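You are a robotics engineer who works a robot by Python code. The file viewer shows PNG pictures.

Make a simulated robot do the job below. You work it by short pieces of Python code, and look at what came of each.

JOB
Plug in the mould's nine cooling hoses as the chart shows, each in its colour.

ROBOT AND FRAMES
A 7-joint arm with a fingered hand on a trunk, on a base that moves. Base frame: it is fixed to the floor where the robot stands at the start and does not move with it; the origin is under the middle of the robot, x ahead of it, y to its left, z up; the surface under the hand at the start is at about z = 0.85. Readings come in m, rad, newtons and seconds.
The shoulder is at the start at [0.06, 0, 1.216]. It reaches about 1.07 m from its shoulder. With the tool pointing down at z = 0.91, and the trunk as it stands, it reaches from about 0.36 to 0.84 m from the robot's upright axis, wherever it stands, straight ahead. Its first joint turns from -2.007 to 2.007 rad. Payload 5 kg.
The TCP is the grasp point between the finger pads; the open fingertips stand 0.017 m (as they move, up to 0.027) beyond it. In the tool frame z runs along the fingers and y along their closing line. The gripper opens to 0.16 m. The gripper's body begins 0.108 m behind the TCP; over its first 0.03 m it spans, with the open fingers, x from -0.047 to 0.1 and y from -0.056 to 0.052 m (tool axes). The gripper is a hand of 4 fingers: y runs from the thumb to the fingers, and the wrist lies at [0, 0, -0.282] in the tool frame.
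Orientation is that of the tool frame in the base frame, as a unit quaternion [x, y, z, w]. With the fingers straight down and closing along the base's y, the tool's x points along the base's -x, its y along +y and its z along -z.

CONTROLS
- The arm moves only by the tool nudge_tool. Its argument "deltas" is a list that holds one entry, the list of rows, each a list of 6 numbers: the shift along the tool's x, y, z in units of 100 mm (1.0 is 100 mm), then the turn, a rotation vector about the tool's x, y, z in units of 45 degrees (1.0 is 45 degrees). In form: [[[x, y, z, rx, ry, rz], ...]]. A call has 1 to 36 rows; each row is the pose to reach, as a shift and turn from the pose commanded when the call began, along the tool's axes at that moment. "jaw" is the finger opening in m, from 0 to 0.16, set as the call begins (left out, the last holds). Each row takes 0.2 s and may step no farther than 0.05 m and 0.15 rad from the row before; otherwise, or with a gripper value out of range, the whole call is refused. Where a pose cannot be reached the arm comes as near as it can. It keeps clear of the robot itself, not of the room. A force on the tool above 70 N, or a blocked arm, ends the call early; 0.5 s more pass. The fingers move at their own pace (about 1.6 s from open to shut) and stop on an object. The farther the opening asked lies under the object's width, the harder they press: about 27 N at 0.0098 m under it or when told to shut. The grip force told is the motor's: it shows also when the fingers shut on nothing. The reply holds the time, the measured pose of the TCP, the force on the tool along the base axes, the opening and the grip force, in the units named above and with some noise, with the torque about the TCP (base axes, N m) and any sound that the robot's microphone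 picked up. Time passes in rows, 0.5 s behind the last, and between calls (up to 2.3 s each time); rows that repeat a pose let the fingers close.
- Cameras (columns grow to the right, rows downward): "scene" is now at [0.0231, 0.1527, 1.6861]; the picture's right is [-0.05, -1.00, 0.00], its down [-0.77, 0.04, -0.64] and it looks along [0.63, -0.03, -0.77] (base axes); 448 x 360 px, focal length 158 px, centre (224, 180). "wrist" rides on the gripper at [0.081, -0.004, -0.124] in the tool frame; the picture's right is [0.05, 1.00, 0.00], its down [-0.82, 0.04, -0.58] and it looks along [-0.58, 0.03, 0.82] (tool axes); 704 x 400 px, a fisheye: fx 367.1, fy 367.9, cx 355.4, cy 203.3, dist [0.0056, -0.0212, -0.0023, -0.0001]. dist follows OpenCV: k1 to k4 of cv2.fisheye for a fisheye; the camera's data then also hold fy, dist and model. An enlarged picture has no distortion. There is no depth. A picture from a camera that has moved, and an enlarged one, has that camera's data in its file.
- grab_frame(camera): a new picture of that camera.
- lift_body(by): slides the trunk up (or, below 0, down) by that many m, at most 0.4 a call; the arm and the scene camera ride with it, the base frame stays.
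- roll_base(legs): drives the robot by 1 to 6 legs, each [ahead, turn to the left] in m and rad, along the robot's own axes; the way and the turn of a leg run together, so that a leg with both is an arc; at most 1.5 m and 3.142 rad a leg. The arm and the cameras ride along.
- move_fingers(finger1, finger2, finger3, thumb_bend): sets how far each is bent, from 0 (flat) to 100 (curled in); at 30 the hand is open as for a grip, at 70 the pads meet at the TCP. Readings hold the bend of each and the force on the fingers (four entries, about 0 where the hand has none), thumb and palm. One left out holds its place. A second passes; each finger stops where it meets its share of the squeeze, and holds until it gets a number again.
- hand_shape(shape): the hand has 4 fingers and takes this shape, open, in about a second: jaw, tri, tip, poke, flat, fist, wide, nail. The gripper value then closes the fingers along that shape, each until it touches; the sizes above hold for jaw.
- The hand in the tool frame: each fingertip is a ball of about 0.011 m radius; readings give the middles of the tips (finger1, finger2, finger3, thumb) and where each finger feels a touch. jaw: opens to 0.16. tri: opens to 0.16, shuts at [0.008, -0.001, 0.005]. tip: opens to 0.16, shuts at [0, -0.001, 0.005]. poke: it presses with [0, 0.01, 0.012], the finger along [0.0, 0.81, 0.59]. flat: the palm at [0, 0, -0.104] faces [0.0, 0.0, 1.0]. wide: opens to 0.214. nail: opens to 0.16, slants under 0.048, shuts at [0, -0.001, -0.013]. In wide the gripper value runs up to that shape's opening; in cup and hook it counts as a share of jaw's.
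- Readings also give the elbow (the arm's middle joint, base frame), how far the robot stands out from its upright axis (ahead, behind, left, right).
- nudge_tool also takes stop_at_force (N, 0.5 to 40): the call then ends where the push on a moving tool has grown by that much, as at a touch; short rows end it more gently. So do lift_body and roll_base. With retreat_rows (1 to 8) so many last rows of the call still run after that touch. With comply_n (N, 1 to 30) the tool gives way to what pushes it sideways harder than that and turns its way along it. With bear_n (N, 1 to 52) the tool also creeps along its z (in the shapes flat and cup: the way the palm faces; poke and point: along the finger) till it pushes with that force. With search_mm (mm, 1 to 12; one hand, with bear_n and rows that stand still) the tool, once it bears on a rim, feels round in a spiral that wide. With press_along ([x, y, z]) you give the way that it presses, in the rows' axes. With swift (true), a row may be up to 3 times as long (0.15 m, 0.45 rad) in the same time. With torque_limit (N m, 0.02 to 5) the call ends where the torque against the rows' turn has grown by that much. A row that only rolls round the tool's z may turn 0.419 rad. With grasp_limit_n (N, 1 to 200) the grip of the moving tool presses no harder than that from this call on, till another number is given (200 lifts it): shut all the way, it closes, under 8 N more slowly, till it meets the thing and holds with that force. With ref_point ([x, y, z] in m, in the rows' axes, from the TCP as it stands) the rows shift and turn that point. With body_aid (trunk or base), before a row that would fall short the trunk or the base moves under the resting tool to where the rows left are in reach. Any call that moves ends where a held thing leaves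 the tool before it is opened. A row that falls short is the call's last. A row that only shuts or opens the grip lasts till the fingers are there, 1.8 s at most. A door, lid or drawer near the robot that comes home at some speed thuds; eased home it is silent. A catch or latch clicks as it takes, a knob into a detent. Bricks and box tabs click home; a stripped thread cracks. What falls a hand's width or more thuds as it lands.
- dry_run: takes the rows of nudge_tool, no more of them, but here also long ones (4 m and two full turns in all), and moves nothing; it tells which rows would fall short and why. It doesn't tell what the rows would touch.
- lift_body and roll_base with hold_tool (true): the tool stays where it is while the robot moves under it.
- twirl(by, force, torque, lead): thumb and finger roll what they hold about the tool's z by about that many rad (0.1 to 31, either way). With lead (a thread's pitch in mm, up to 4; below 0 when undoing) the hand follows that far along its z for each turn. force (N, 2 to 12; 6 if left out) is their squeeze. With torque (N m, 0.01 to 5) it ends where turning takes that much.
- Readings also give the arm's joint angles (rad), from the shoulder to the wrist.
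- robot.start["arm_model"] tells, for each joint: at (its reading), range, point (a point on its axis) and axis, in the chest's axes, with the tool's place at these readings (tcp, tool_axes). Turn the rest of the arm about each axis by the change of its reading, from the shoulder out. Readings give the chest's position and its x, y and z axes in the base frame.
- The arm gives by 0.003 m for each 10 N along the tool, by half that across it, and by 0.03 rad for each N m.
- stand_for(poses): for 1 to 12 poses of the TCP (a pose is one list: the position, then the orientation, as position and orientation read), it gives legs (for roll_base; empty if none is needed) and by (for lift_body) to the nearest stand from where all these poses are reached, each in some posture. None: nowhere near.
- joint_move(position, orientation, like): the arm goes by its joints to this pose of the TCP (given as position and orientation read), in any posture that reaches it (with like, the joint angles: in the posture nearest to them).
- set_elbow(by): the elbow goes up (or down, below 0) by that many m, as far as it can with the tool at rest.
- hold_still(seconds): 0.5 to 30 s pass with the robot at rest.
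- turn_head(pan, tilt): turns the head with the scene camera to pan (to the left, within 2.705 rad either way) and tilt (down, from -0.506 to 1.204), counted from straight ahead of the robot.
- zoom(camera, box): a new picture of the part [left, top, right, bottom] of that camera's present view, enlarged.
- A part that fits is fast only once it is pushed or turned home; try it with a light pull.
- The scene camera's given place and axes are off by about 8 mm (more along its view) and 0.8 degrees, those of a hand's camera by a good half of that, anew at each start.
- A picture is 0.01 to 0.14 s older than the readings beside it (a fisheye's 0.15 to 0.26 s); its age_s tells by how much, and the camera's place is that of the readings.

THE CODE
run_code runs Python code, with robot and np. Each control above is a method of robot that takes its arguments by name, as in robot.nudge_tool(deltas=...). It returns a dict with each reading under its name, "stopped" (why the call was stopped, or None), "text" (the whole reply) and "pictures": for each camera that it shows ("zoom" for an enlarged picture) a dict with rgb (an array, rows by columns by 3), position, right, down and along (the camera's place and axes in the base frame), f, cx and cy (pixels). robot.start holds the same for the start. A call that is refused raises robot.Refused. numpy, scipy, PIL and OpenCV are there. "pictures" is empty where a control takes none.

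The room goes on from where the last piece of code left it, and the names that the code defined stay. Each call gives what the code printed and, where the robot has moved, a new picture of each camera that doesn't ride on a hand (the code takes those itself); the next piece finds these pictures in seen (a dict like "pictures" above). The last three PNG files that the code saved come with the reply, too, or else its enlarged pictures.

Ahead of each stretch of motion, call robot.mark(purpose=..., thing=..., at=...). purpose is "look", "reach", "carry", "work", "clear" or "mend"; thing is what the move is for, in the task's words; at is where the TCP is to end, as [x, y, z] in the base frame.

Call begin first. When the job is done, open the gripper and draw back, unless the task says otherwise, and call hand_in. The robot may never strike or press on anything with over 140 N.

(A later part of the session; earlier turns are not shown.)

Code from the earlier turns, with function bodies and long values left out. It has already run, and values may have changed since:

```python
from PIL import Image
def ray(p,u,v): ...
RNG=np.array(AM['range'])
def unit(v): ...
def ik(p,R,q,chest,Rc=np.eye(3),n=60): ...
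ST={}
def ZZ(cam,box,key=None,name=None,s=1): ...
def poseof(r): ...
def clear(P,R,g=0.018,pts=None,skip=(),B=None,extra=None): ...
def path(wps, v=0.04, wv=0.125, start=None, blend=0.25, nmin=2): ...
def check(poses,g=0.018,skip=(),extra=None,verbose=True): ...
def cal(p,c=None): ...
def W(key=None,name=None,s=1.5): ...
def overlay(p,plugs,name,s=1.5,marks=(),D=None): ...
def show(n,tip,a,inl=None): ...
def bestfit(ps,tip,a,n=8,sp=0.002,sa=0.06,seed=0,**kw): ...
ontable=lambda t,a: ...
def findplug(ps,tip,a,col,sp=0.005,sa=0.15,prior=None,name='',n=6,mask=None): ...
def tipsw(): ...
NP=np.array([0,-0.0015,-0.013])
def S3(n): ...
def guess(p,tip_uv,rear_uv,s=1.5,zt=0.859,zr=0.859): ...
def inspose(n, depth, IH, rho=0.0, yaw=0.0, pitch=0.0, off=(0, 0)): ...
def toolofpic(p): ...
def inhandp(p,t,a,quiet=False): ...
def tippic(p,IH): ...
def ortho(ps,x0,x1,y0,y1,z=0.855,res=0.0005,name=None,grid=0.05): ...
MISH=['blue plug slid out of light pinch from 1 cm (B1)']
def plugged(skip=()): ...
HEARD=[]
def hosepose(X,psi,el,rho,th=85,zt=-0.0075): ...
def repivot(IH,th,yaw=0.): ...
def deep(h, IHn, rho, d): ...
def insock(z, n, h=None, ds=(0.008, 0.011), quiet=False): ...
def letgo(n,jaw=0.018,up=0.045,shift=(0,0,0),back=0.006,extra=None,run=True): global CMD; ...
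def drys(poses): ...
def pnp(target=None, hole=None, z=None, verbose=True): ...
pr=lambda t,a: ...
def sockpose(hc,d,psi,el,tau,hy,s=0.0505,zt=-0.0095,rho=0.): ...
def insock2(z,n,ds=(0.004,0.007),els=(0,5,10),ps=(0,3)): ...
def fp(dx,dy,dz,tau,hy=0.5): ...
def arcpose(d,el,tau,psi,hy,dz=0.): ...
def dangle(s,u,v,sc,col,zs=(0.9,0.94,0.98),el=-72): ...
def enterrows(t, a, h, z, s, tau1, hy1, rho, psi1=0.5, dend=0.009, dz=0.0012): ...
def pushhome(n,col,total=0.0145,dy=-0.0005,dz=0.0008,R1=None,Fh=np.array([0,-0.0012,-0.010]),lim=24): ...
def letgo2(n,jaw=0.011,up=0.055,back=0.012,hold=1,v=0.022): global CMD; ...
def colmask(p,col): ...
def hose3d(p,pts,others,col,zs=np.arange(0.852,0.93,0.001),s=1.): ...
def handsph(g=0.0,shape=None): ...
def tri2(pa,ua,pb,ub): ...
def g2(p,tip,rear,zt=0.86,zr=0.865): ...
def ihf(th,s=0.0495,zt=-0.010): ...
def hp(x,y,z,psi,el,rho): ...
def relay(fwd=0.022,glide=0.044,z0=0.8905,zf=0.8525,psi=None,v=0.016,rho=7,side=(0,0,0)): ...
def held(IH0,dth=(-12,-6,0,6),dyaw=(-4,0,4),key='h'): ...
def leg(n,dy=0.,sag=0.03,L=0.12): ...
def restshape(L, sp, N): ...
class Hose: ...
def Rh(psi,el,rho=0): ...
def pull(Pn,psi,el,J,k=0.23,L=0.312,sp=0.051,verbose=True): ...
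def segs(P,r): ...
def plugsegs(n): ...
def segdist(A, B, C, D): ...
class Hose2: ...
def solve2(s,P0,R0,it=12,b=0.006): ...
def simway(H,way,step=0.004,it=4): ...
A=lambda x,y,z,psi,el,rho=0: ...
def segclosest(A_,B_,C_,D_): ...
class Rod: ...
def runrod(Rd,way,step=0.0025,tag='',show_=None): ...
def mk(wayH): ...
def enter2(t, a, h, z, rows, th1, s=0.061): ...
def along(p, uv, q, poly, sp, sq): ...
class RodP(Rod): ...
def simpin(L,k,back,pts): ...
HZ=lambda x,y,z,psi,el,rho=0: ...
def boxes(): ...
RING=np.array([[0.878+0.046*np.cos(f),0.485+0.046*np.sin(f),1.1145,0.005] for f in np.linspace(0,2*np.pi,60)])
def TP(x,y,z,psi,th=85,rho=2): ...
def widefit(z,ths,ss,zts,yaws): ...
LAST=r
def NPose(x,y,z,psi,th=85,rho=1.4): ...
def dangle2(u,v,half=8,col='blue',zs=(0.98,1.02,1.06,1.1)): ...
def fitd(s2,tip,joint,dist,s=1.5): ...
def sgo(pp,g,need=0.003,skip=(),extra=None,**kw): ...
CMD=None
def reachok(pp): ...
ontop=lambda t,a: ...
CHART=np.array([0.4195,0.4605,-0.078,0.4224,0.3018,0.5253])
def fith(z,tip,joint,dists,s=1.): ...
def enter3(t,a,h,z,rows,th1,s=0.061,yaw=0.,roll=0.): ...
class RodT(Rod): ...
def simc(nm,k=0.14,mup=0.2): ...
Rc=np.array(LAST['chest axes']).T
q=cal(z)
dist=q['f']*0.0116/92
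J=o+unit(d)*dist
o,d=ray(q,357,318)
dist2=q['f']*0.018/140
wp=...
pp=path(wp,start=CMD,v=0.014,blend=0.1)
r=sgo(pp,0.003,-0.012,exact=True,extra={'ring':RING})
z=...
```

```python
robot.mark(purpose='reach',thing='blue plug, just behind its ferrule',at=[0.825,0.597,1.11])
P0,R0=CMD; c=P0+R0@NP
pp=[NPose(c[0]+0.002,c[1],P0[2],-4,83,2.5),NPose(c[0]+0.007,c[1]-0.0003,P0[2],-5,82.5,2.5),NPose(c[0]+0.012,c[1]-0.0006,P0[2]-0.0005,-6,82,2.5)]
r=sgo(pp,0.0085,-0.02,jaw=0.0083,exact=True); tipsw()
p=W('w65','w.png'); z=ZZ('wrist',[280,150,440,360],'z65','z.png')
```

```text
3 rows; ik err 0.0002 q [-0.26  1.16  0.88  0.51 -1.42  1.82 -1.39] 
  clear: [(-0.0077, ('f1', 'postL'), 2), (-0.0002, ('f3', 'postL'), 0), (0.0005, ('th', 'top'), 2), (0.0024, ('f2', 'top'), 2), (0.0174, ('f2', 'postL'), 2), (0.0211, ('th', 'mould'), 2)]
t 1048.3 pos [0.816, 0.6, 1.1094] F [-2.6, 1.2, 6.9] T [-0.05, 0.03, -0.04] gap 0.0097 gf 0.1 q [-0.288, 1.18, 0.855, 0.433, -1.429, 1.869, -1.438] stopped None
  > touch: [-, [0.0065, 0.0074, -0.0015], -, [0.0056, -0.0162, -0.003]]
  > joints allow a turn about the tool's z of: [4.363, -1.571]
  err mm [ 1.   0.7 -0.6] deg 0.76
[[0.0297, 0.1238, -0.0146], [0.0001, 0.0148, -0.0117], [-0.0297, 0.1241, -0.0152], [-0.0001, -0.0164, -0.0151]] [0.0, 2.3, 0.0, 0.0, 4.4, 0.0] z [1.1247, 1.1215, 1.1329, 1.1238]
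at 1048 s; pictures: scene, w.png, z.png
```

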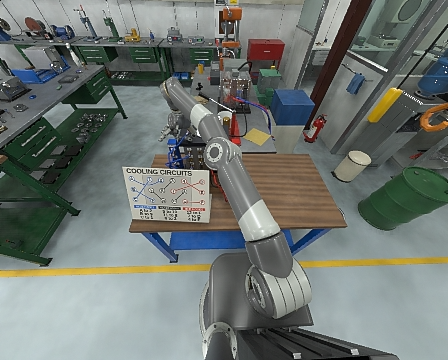

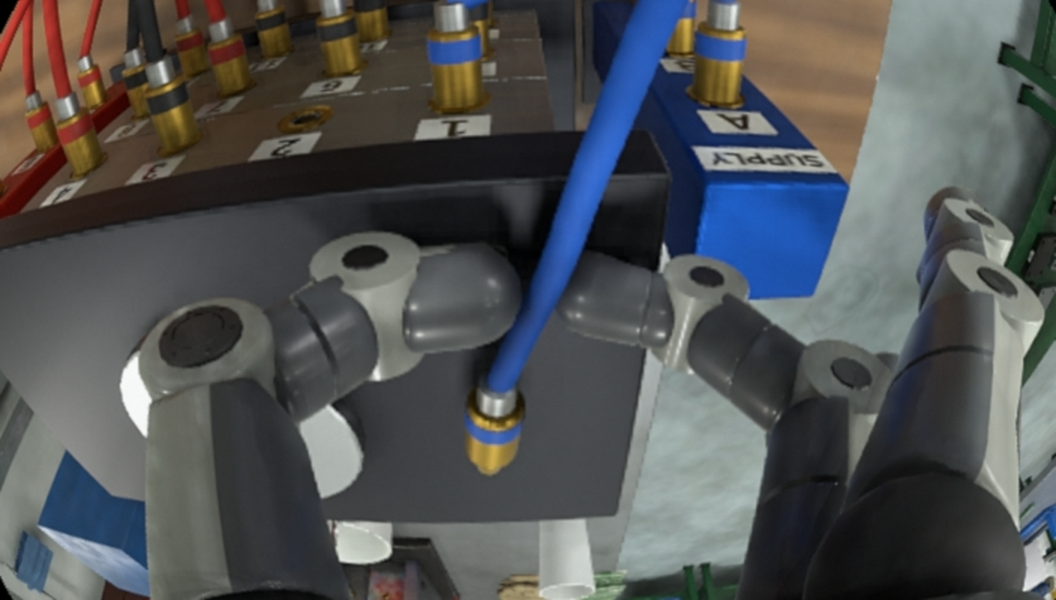

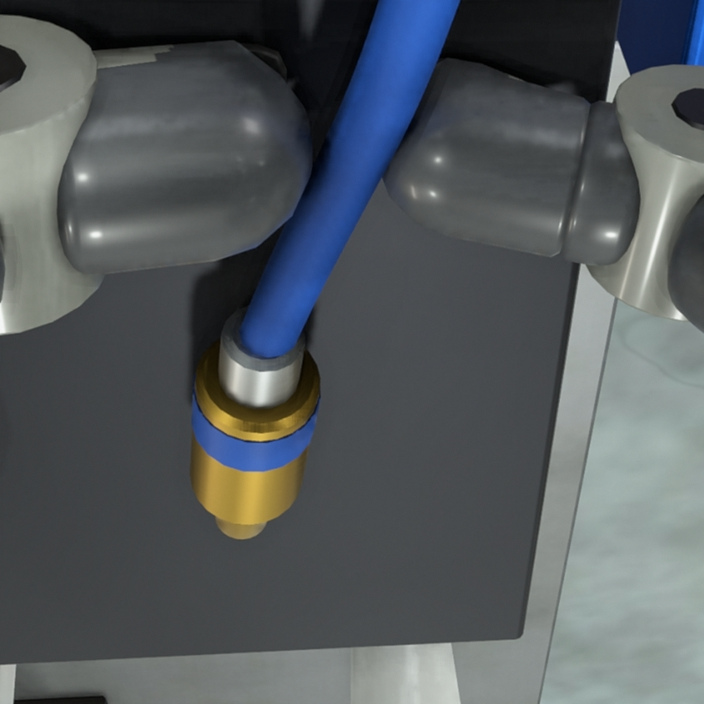

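```python
t0,a0=guess(p,(489,466),(498,388),zt=1.12,zr=1.121); t1,a1=findplug([z],t0,a0,'blue',name='top',prior=ontop); inhandp(z,t1,a1); print('joint',t1-a1*0.052)
X=t1-a1*0.0605; Pp,Rp=toolofpic(z); DC=CMD[0]-Pp; print(X,DC)
G=NPose(X[0]+DC[0],X[1]+DC[1],CMD[0][2]-0.0003,-16,78,2.5)
pp=path([G],start=CMD,v=0.009,blend=0.1); print(reachok(pp)); check(pp,0.014,extra={'ring':RING})
```

```text
len 0.047536378324692624
top tip [0.8994 0.5776 1.1202] psi -9.7 el -2.0 inl (111, 437)
  in hand: s 0.0876 off [ 0.0002 -0.0047 -0.0008] theta 80.7 yaw -3.6 tip [-0.0861 -0.0118  0.0003]
joint [0.8482 0.5863 1.1221]
[0.8398 0.5877 1.1224] [-0.0007  0.0005  0.    ]
every row is in reach
5 rows; ik err 0.0002 q [-0.31  1.2   0.83  0.39 -1.46  1.81 -1.26] 
  clear: [(0.0, ('th', 'top'), 3), (0.0021, ('f2', 'top'), 3), (0.0171, ('f2', 'postL'), 0), (0.0183, ('th', 'ring'), 4), (0.0197, ('f1', 'postL'), 4), (0.0206, ('th', 'mould'), 3)]
at 1048 s; pictures: scene
```

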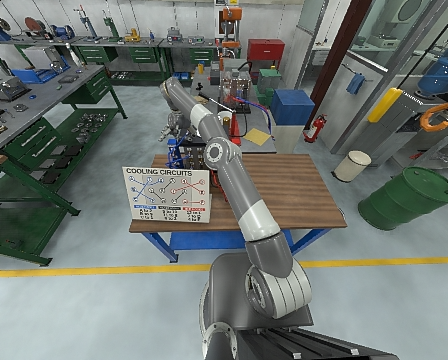

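```python
r=sgo(pp,0.014,-0.005,jaw=0.0135,exact=True,extra={'ring':RING}); tipsw(); print(HEARD[-1])
p=W('w66','w.png'); z=ZZ('wrist',[280,150,440,360],'z66','z.png')
```

```text
5 rows; ik err 0.0002 q [-0.31  1.2   0.83  0.39 -1.46  1.81 -1.26] 
  clear: [(0.0, ('th', 'top'), 3), (0.0021, ('f2', 'top'), 3), (0.0171, ('f2', 'postL'), 0), (0.0183, ('th', 'ring'), 4), (0.0197, ('f1', 'postL'), 4), (0.0206, ('th', 'mould'), 3)]
t 1049.8 pos [0.8411, 0.5886, 1.1095] F [-4.1, 0.7, 9.7] T [-0.1, 0.08, -0.05] gap 0.0166 gf 11.1 q [-0.375, 1.251, 0.796, 0.227, -1.496, 1.902, -1.356] stopped None
  > touch: [-, [0.0026, 0.0107, -0.0114], -, [0.0023, -0.013, -0.0079]]
  > joints allow a turn about the tool's z of: [0.0, -0.349]
  err mm [-1.1 -0.9 -0.2] deg 0.75
[[0.0302, 0.1135, -0.0056], [0.0003, 0.0178, -0.0134], [-0.03, 0.1118, -0.0051], [0.0002, -0.0178, -0.0164]] [0.0, 11.6, 0.0, 0.1, 17.1, 0.0] z [1.1127, 1.1231, 1.1243, 1.1249]
(1024.1, 'heard: snap')
at 1050 s; pictures: scene, w.png, z.png
```

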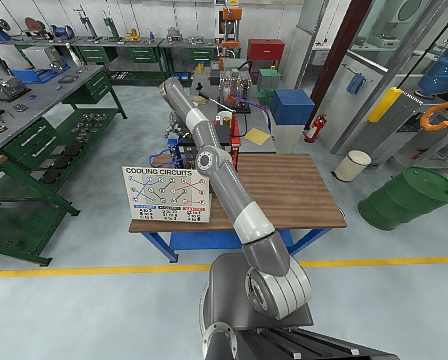

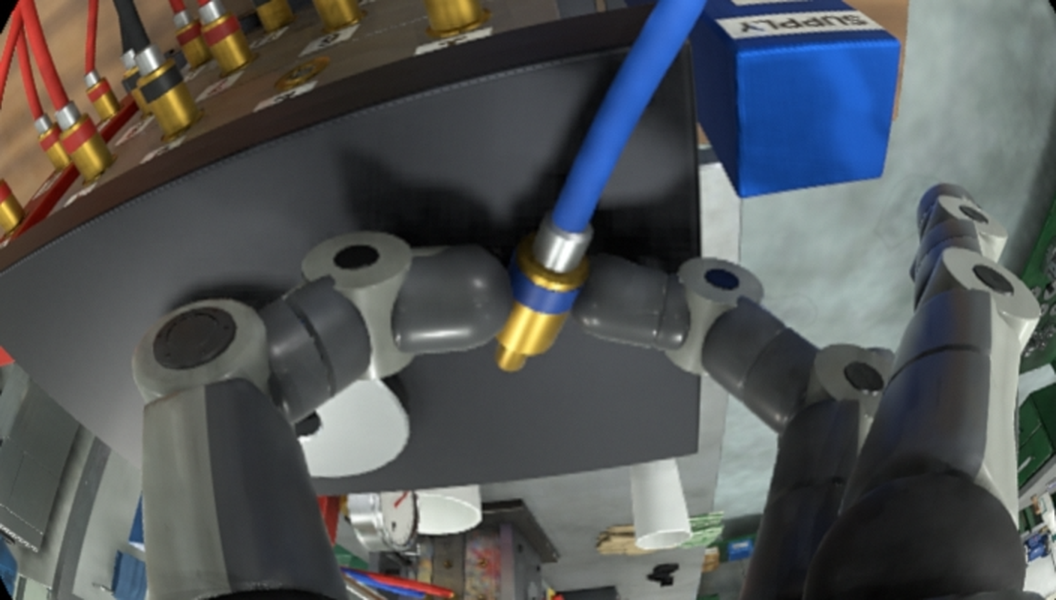

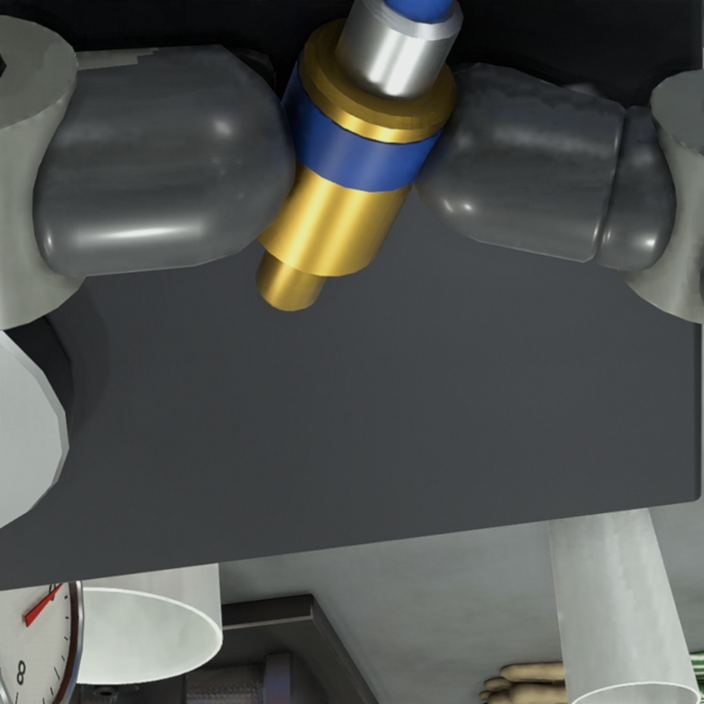

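```python
z=ZZ('wrist',[290,110,430,270],'z67'); q=cal(p); best=[]
for zt_,zr_ in((1.116,1.130),(1.118,1.124),(1.115,1.138),(1.120,1.120)):
    t0,a0=guess(p,(509,362),(568,228),zt=zt_,zr=zr_)
    try: best.append(bestfit([z],t0,a0,n=4,sp=0.001,sa=0.04,rmm=(1.5,1,.7,.5,.35,.3)))
    except Exception as e: print(e)
best.sort(key=lambda o:-o[2])
for b in best: show('body',*b)
t1,a1,_=best[0]; IH=inhandp(z,t1,a1); overlay(z,[(t1,a1)],'o.png',1.2)
s3=ZZ('scene',[135,120,215,180],None,'s.png',2)
```

```text
len 0.06636497243438214
len 0.05794095877067783
len 0.07600142082377333
len 0.051995987643620824
body tip [0.8647 0.5741 1.1218] psi -30.6 el 1.0 inl 77
body tip [0.8692 0.5731 1.1181] psi -27.3 el -7.4 inl 30
body tip [0.8833 0.5694 1.1072] psi -24.1 el -17.0 inl 29
body tip [0.8771 0.5706 1.1149] psi -25.7 el -8.5 inl 22
  in hand: s 0.0304 off [-0.0003  0.0029  0.0023] theta 79.8 yaw -14.1 tip [-0.0293 -0.006  -0.0055]
at 1050 s; pictures: o.png, s.png
```

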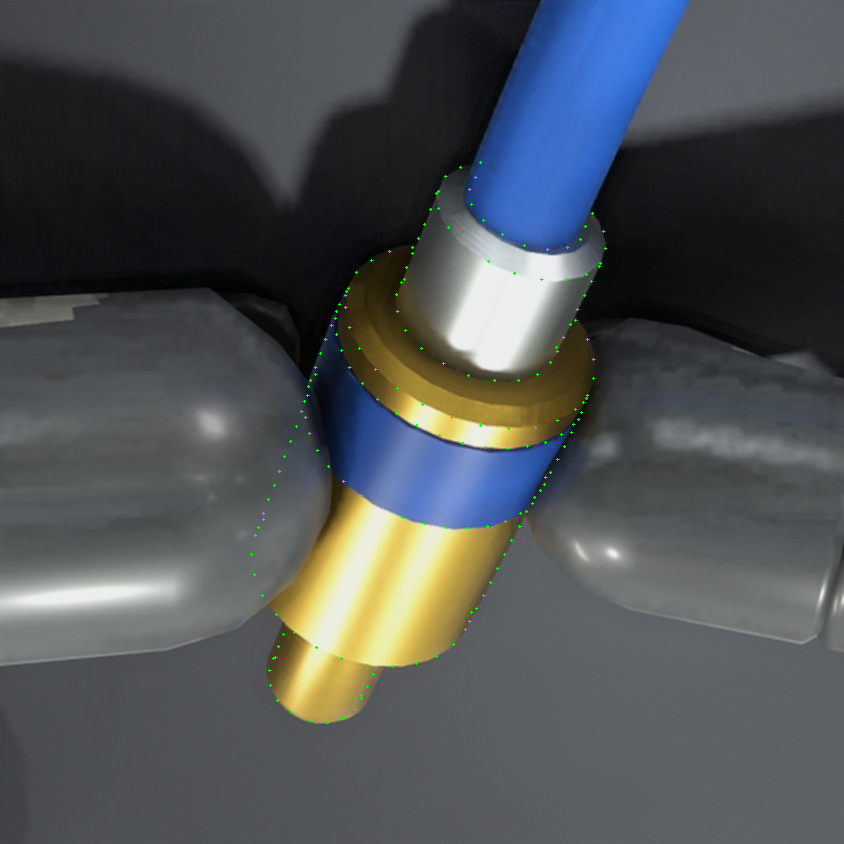

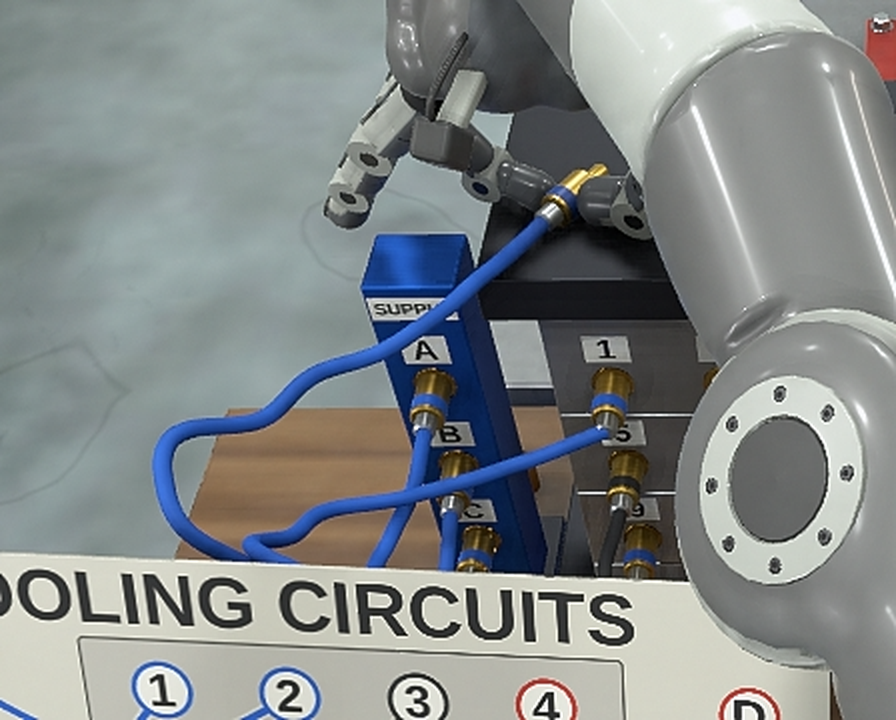

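```python
MISH.append('last blue plug slid back into the pads on the mould top (caught by its body); regripped on the bench')
robot.mark(purpose='mend',thing='last blue plug, held by its body; regrip on the bench',at=[0.738,0.767,0.85])
P0,R0=CMD
pp=path([(P0+[-0.004,0.002,0.009],R0),(P0+[-0.018,0.010,0.02],R0)],start=CMD,v=0.009,blend=0.1)
r=sgo(pp,0.016,-0.005,exact=True); tipsw()
z=ZZ('wrist',[290,110,430,270],'z68'); t0,a0=tippic(z,IH); t1,a1,inl=bestfit([z],t0,a0,n=6,sp=0.001,sa=0.05,rmm=(1.5,1,.7,.5,.35,.3)); show('body',t1,a1,inl); IH=inhandp(z,t1,a1); overlay(z,[(t1,a1)],'o.png',1)
```

```text
5 rows; ik err 0.0002 q [-0.3   1.14  0.84  0.47 -1.46  1.82 -1.21] 
  clear: [(0.0033, ('th', 'top'), 0), (0.0055, ('f2', 'top'), 0), (0.0224, ('f1', 'postL'), 0), (0.0225, ('f2', 'postL'), 0), (0.0239, ('th', 'mould'), 0), (0.0261, ('f2', 'mould'), 0)]
t 1051.3 pos [0.8283, 0.5989, 1.1242] F [-0.5, -0.7, -0.8] T [-0.01, -0.01, -0.01] gap 0.0131 gf 0.0 q [-0.333, 1.168, 0.799, 0.393, -1.457, 1.859, -1.255] stopped None
  > joints allow a turn about the tool's z of: [4.189, -1.745]
  err mm [ 4.1 -0.6 -5.5] deg 0.75
[[0.0293, 0.1105, -0.0052], [0.0002, 0.0167, -0.0118], [-0.0302, 0.1119, -0.0037], [0.0005, -0.0187, -0.015]] [0.1, 0.1, 0.1, 0.0, 0.0, 0.1] z [1.1271, 1.1363, 1.1377, 1.1382]
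body tip [0.8502 0.5962 1.1055] psi -14.1 el -40.5 inl 14
  in hand: s 0.0395 off [0.0057 0.0041 0.0043] theta 37.6 yaw 0.5 tip [-0.0184  0.003   0.0227]
at 1052 s; pictures: scene, o.png
```

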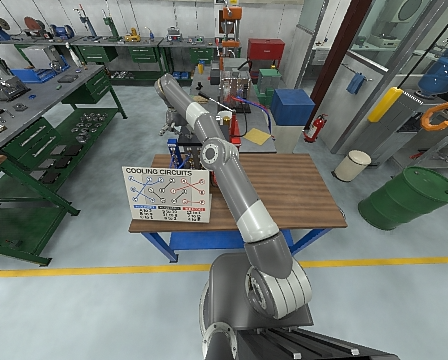

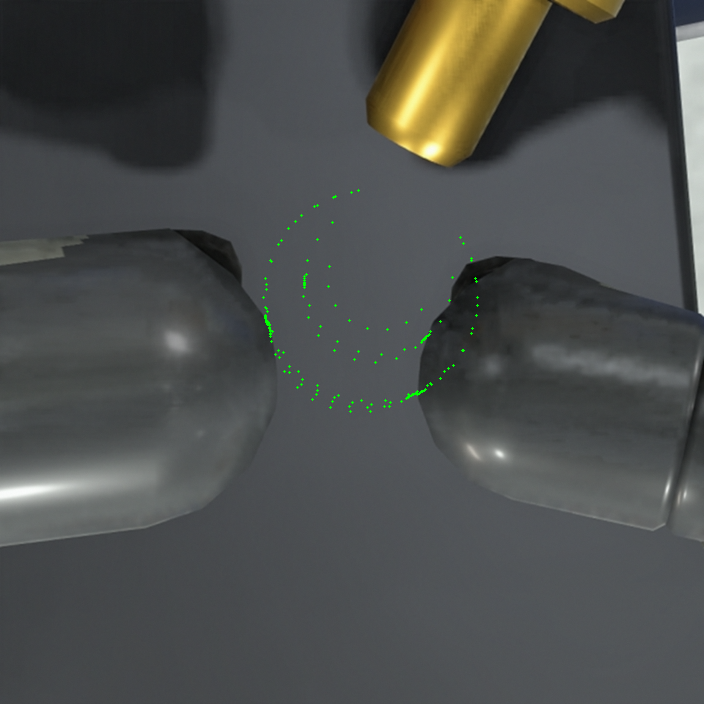

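```python
MISH.append('last blue plug slipped out of the body pinch on the mould top')
p=W('w69','w.png'); s3=ZZ('scene',[135,120,215,180],'d23','s.png',2); print(HEARD[-1])
```

```text
(1024.1, 'heard: snap')
at 1053 s; pictures: w.png, s.png
```

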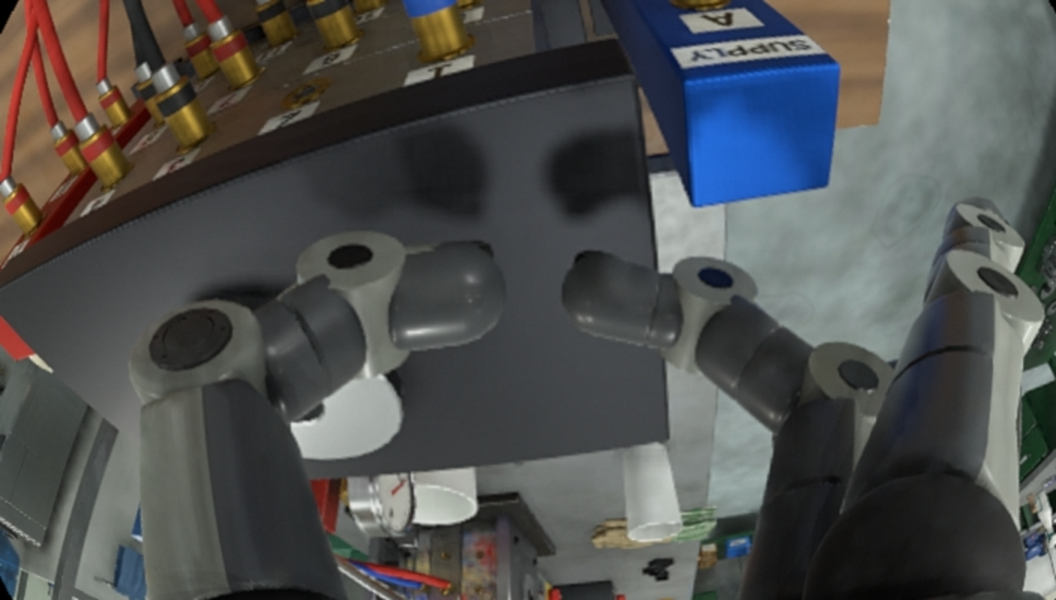

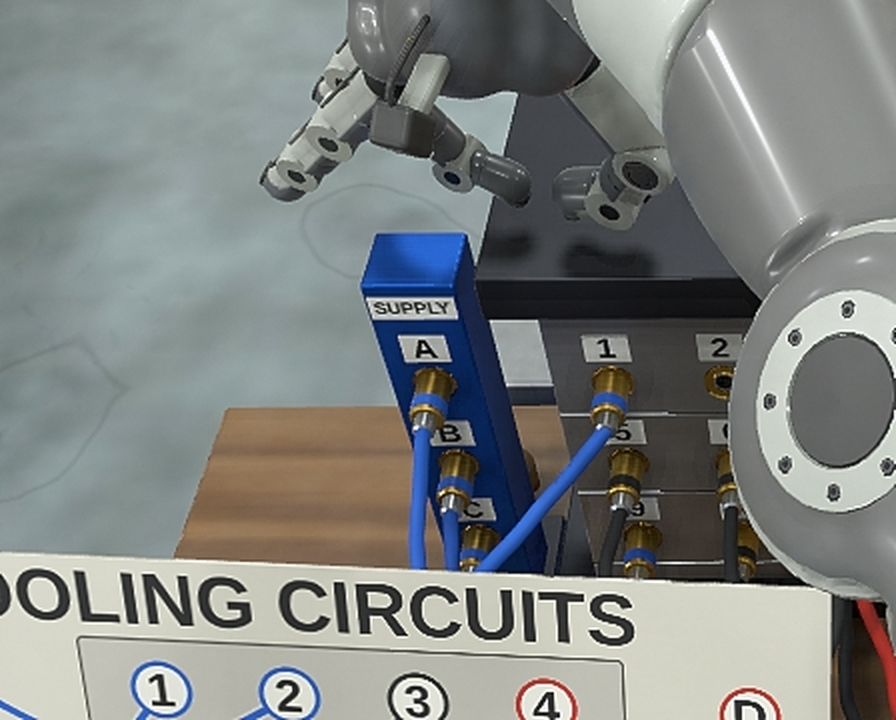

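```python
MISH[-1]='last blue plug slipped out of a body pinch on the mould top and fell back to the bench (26 cm)'
robot.mark(purpose='mend',thing='fallen free end of blue hose from A',at=[0.712,0.70,1.07])
pp=path([NPose(0.775,0.635,1.14,-8,81,3),NPose(0.718,0.685,1.12,0,87,3),NPose(0.705,0.705,1.07,3,92,4)],start=CMD,v=0.024,blend=0.15)
r=sgo(pp,0.0135,0.004,exact=True); print(HEARD[-2:])
if r: p=W('w70','w.png'); ortho([p],0.56,0.86,0.48,0.90,z=0.856,res=0.0005,name='b.png')
```

```text
10 rows; ik err 0.0001 q [-0.35  1.16  0.93  0.64 -1.34  1.85 -1.36] 
  clear: [(0.0217, ('th', 'top'), 0), (0.0238, ('f2', 'top'), 0), (0.0354, ('f2', 'postL'), 1), (0.0423, ('th', 'mould'), 0), (0.0448, ('th', 'pA'), 9), (0.0456, ('f2', 'mould'), 0)]
t 1053.5 pos [0.8288, 0.598, 1.1251] F [0.4, 0.4, 0.4] T [0.02, 0.04, -0.03] gap 0.0134 gf 0.1 q [-0.323, 1.155, 0.799, 0.424, -1.447, 1.845, -1.236] stopped stopped in row 2: the held thing left the tool; the commanded pose is now the measured one
  > joints allow a turn about the tool's z of: [4.189, -1.745]
  > stopped in row 2: the held thing left the tool; the commanded pose is now the measured one
  err mm [ 124.4 -109.4   55.1] deg 24.42
[(972.9, 'heard: snap'), (1024.1, 'heard: snap')]
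at 1054 s; pictures: scene, w.png, b.png
```

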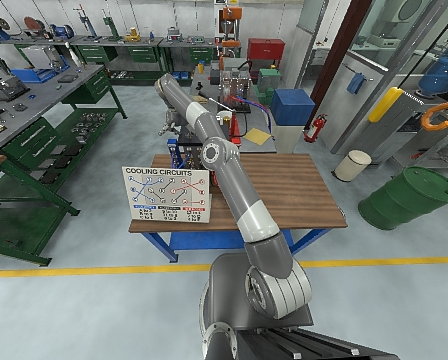

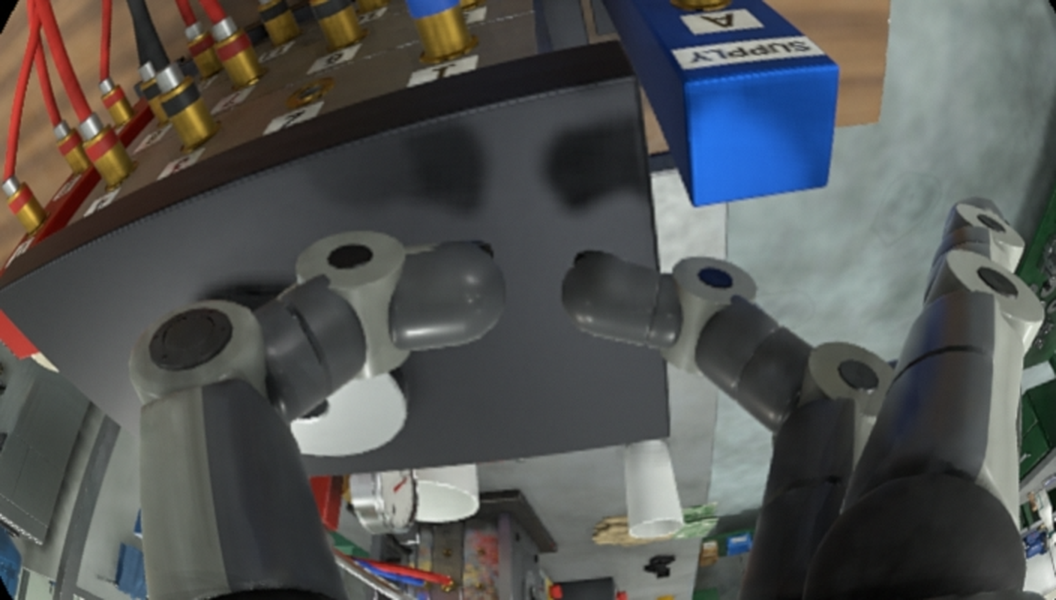

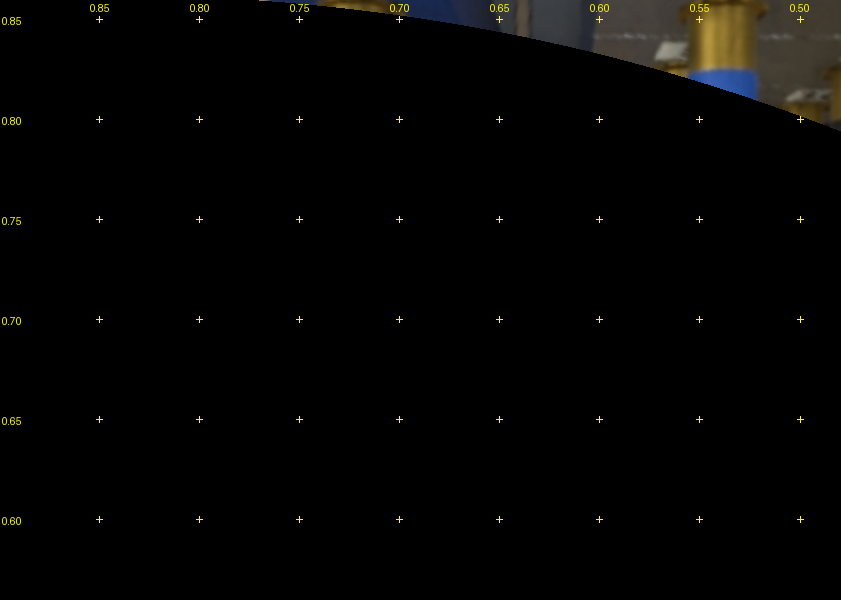

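```python
pp=path([NPose(0.775,0.635,1.14,-8,81,3),NPose(0.718,0.685,1.12,0,87,3),NPose(0.705,0.705,1.07,3,92,4)],v=0.024,blend=0.15)
r=sgo(pp,0.0135,0.004); print(HEARD[-2:])
if r: p=W('w70','w.png'); ortho([p],0.56,0.86,0.48,0.90,z=0.856,res=0.0005,name='b.png')
```

```text
10 rows; ik err 0.0002 q [-0.35  1.16  0.92  0.65 -1.33  1.85 -1.35] 
  clear: [(0.018, ('th', 'top'), 0), (0.0197, ('f2', 'top'), 0), (0.0318, ('f2', 'postL'), 0), (0.0386, ('th', 'mould'), 0), (0.0413, ('f2', 'mould'), 0), (0.042, ('f1', 'postL'), 0)]
t 1056.0 pos [0.7024, 0.7084, 1.0687] F [0.3, -0.4, 1.2] T [0.03, 0.06, 0.01] gap 0.0134 gf 0.0 q [-0.339, 1.157, 0.929, 0.668, -1.326, 1.834, -1.344] stopped None
  > joints allow a turn about the tool's z of: [4.363, -1.571]
  err mm [-2.   1.  -1.3] deg 0.31
[(972.9, 'heard: snap'), (1024.1, 'heard: snap')]
at 1056 s; pictures: scene, w.png, b.png
```

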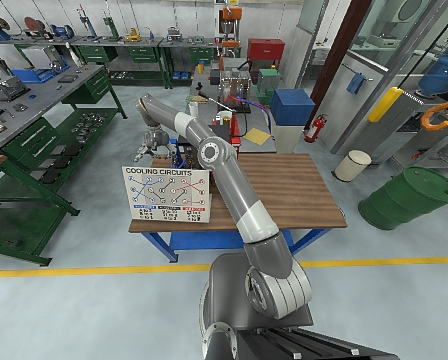

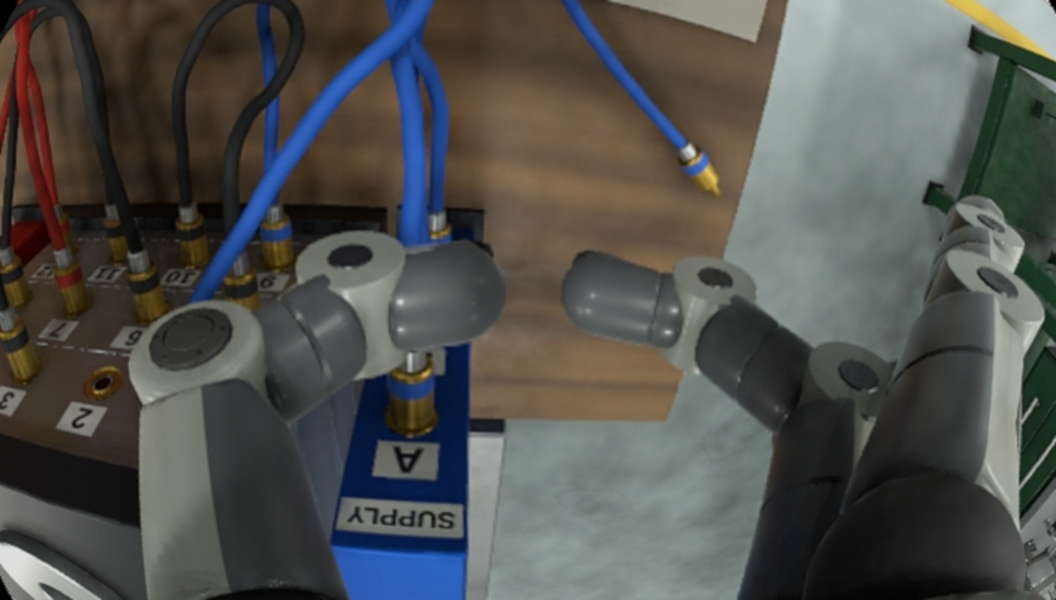

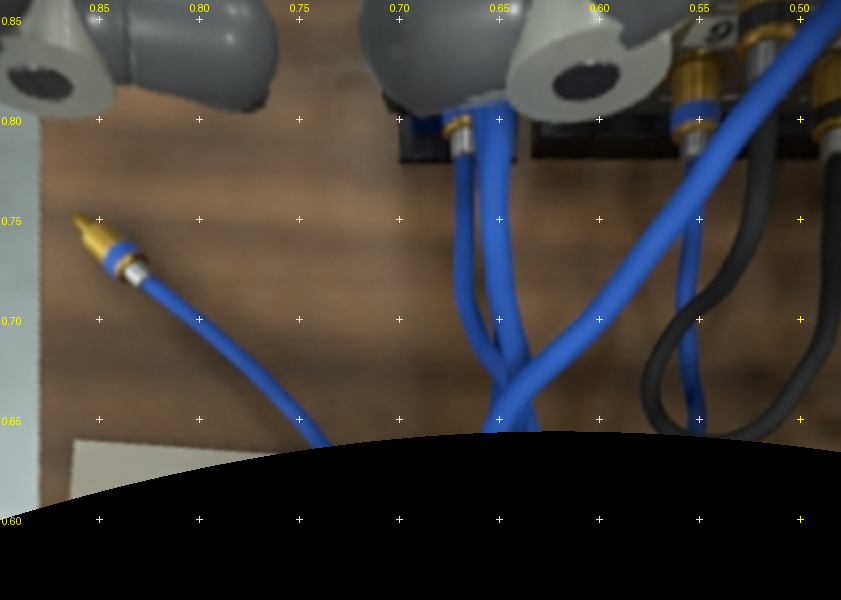

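```python
z=ZZ('wrist',[400,50,520,150],'z70'); t0,a0=guess(p,(717,193),(684,147)); t1,a1=findplug([z],t0,a0,'blue',prior=ontable,name='free'); print('joint',t1-a1*0.052); overlay(z,[(t1,a1)],'o.png',1)
X=t1-a1*0.0595; print(X,LAST['robot x, y, heading'],[ (k,LAST[k]) for k in LAST if 'stand' in k or 'out' in k])
EA=np.array([0.5702,0.4479,1.114]); EB=np.array([0.6026,0.8686,1.114])
def edgegap(pts):
    o=[]
    for a_,b_,r_ in((pts[5],pts[4],0.042),(pts[5],pts[6],0.045),(pts[4],pts[3],0.06)):
        u,v=segclosest(a_[None],b_[None],EA[None],EB[None]); o.append(round(float(np.linalg.norm(v)-r_),4))
    return o
ch=np.array(LAST['chest position'])
for dz in(0,0.05):
  for q3 in(0.95,0.55):
    for th,rho in((80,2),(78,2),(76,2),(74,2),(76,5)):
        P,R=NPose(X[0],X[1],0.848,45,th,rho); q0=np.array([-0.45,1.5,0.97,0.55,-1.45,1.5,-1.8]) if q3>0.9 else np.array([-0.55,1.42,0.55,0.55,-1.0,1.4,-1.8])
        q,e,pts=ik(P,R,q0,ch+[0,0,dz],Rc); print(dz,q3,th,rho,'q4 %.2f e %.4f'%(q[3],e),np.round(pts[5],3),edgegap(pts),[c for c in clear(P,R,0.017,None,('table',))[:2]])
```

```text
len 0.0437546621887059
free tip [0.7523 0.8627 0.8552] psi 47.9 el -7.7 inl (124, 766)
joint [0.7178 0.8245 0.8622]
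[0.7128 0.819  0.8632] [0.0428, 0.257, 0.009] [("joints allow a turn about the tool's z of", [4.363, -1.571]), ('stands out', [0.732, 0.302, 0.59, 0.345])]
0 0.95 80 2 q4 0.14 e 0.0037 [0.682 0.777 1.125] [-0.0079, 0.0416, 0.0311] [(0.0091, 'f1', 'plate'), (0.0286, 'f2', 'plate')]
0 0.95 78 2 q4 0.42 e 0.0001 [0.679 0.774 1.123] [-0.0038, 0.0386, 0.0264] [(0.008, 'f1', 'plate'), (0.0232, 'wr', 'chart')]
0 0.95 76 2 q4 0.58 e 0.0002 [0.672 0.768 1.121] [-0.0005, 0.0324, 0.0262] [(0.0068, 'f1', 'plate'), (0.017, 'wr', 'chart')]
0 0.95 74 2 q4 0.68 e 0.0000 [0.666 0.761 1.119] [-0.0002, 0.0263, 0.0272] [(0.0058, 'f1', 'plate'), (0.0107, 'wr', 'chart')]
0 0.95 76 5 q4 0.56 e 0.0002 [0.682 0.758 1.12 ] [0.0012, 0.0426, 0.0202] [(0.0114, 'f1', 'plate'), (0.0271, 'wr', 'chart')]
0 0.55 80 2 q4 0.14 e 0.0037 [0.682 0.777 1.125] [-0.0044, 0.0415, 0.0426] [(0.0091, 'f1', 'plate'), (0.0286, 'f2', 'plate')]
0 0.55 78 2 q4 0.42 e 0.0001 [0.679 0.774 1.123] [0.0014, 0.0386, 0.0457] [(0.008, 'f1', 'plate'), (0.0232, 'wr', 'chart')]
0 0.55 76 2 q4 0.58 e 0.0002 [0.672 0.768 1.121] [0.0049, 0.0324, 0.0528] [(0.0068, 'f1', 'plate'), (0.017, 'wr', 'chart')]
0 0.55 74 2 q4 0.68 e 0.0002 [0.666 0.761 1.119] [0.0047, 0.0262, 0.0586] [(0.0058, 'f1', 'plate'), (0.0107, 'wr', 'chart')]
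0 0.55 76 5 q4 0.56 e 0.0000 [0.682 0.758 1.12 ] [0.008, 0.0427, 0.0462] [(0.0114, 'f1', 'plate'), (0.0271, 'wr', 'chart')]
0.05 0.95 80 2 q4 0.03 e 0.0106 [0.677 0.771 1.126] [0.0027, 0.0372, 0.0456] [(0.0091, 'f1', 'plate'), (0.0286, 'f2', 'plate')]
0.05 0.95 78 2 q4 0.20 e 0.0014 [0.677 0.773 1.123] [-0.0064, 0.0374, 0.0431] [(0.008, 'f1', 'plate'), (0.0232, 'wr', 'chart')]
0.05 0.95 76 2 q4 0.47 e 0.0001 [0.672 0.768 1.121] [0.0011, 0.0324, 0.038] [(0.0068, 'f1', 'plate'), (0.017, 'wr', 'chart')]
0.05 0.95 74 2 q4 0.60 e 0.0000 [0.666 0.761 1.119] [0.002, 0.0263, 0.0385] [(0.0058, 'f1', 'plate'), (0.0107, 'wr', 'chart')]
0.05 0.95 76 5 q4 0.45 e 0.0001 [0.682 0.758 1.12 ] [0.003, 0.0427, 0.0324] [(0.0114, 'f1', 'plate'), (0.0271, 'wr', 'chart')]
0.05 0.55 80 2 q4 0.03 e 0.0106 [0.676 0.773 1.127] [0.0056, 0.0364, 0.0583] [(0.0091, 'f1', 'plate'), (0.0286, 'f2', 'plate')]
0.05 0.55 78 2 q4 0.20 e 0.0014 [0.677 0.773 1.123] [-0.0038, 0.0374, 0.0521] [(0.008, 'f1', 'plate'), (0.0232, 'wr', 'chart')]
0.05 0.55 76 2 q4 0.47 e 0.0001 [0.672 0.768 1.121] [0.0054, 0.0324, 0.0594] [(0.0068, 'f1', 'plate'), (0.017, 'wr', 'chart')]
0.05 0.55 74 2 q4 0.60 e 0.0000 [0.666 0.761 1.119] [0.0061, 0.0263, 0.0658] [(0.0058, 'f1', 'plate'), (0.0107, 'wr', 'chart')]
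0.05 0.55 76 5 q4 0.45 e 0.0001 [0.682 0.758 1.12 ] [0.0084, 0.0427, 0.053] [(0.0114, 'f1', 'plate'), (0.0271, 'wr', 'chart')]
at 1056 s; pictures: o.png
```

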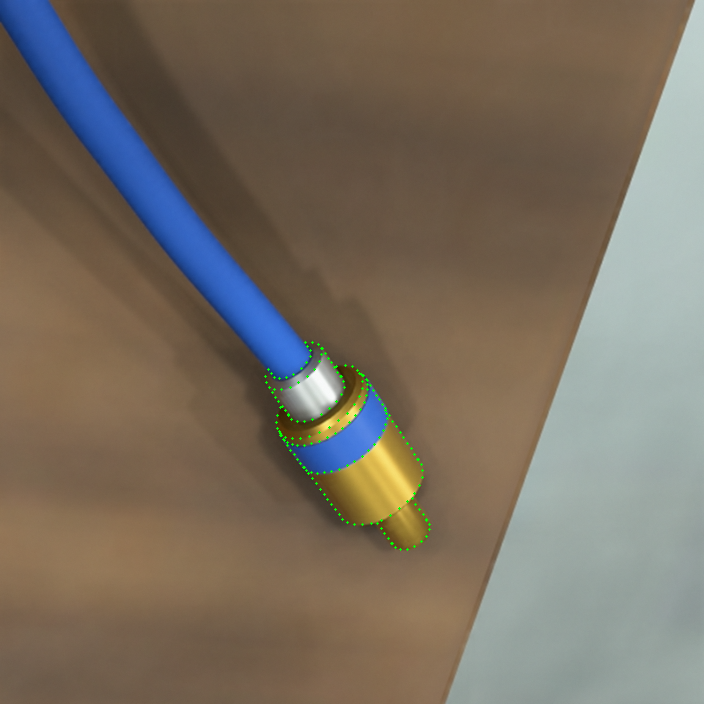

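```python
print(t1,a1,X,EA,EB,CHART,NP)
p=ST['w70']; Image.fromarray(p['rgb']).resize((1056,600)).save('w.png')
```

```text
[0.7523 0.8627 0.8552] [ 0.6644  0.7352 -0.1345] [0.7128 0.819  0.8632] [0.5702 0.4479 1.114 ] [0.6026 0.8686 1.114 ] [ 0.4195  0.4605 -0.078   0.4224  0.3018  0.5253] [ 0.     -0.0015 -0.013 ]
at 1056 s; pictures: w.png
```

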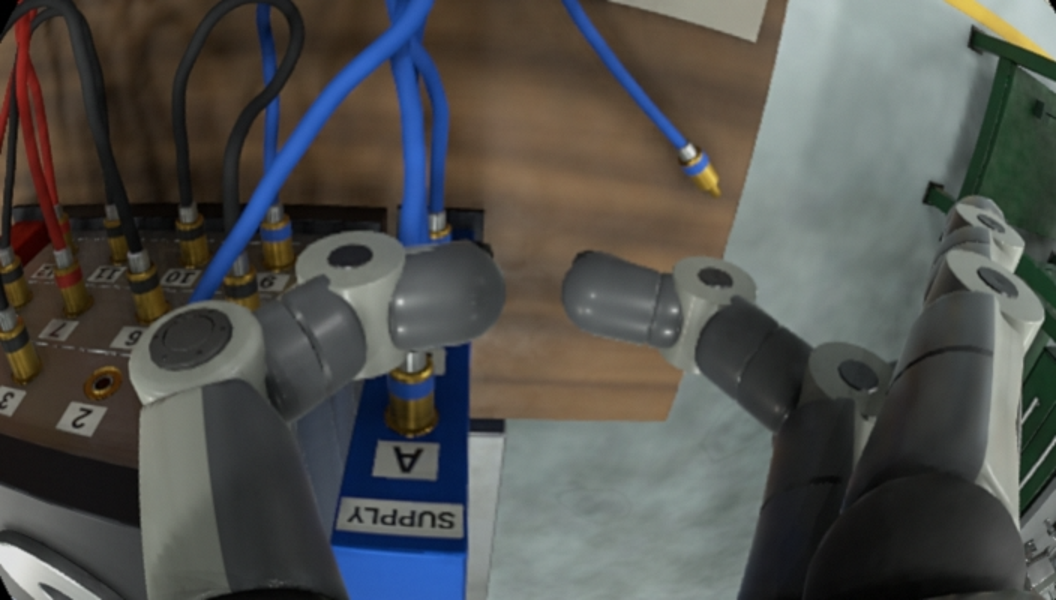

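```python
z=ZZ('scene',[40,60,280,250],None,'s.png',1)
print(z['rgb'].shape)
q0=np.array(LAST['joint angles']); ch=np.array(LAST['chest position']); Rc=np.array(LAST['chest axes']).T
print(S3('A'),S3('2'),S3('1'))
for k,(c,Rb,h) in boxes().items(): print(k,np.round(c,3),np.round(h,3))
print(RNG)
```

```text
(360, 448, 3)
[0.7958 0.6709 1.0341] [0.7953 0.5159 1.0341] [0.7955 0.5759 1.0341]
mould [0.871 0.486 0.97 ] [0.074 0.125 0.12 ]
top [0.871 0.486 1.093] [0.085 0.147 0.017]
mbase [0.87  0.486 0.863] [0.085 0.147 0.013]
postR [0.819 0.301 0.977] [0.023 0.024 0.127]
postL [0.82  0.67  0.977] [0.023 0.024 0.127]
table [0.68 0.29 0.8 ] [0.3   0.605 0.05 ]
chart [0.513 0.665 0.983] [0.003 0.211 0.151]
gusR [0.544 0.534 0.95 ] [0.035 0.002 0.11 ]
gusL [0.563 0.787 0.95 ] [0.035 0.002 0.11 ]
plate [0.532 0.664 0.852] [0.096 0.211 0.002]
[[-1.9548  1.9548]
 [-0.3142  2.7053]
 [-2.5656  2.5656]
 [ 0.0349  2.5656]
 [-2.8623  2.8623]
 [-2.8623  2.8623]
 [-3.002   3.002 ]]
at 1056 s; pictures: s.png
```

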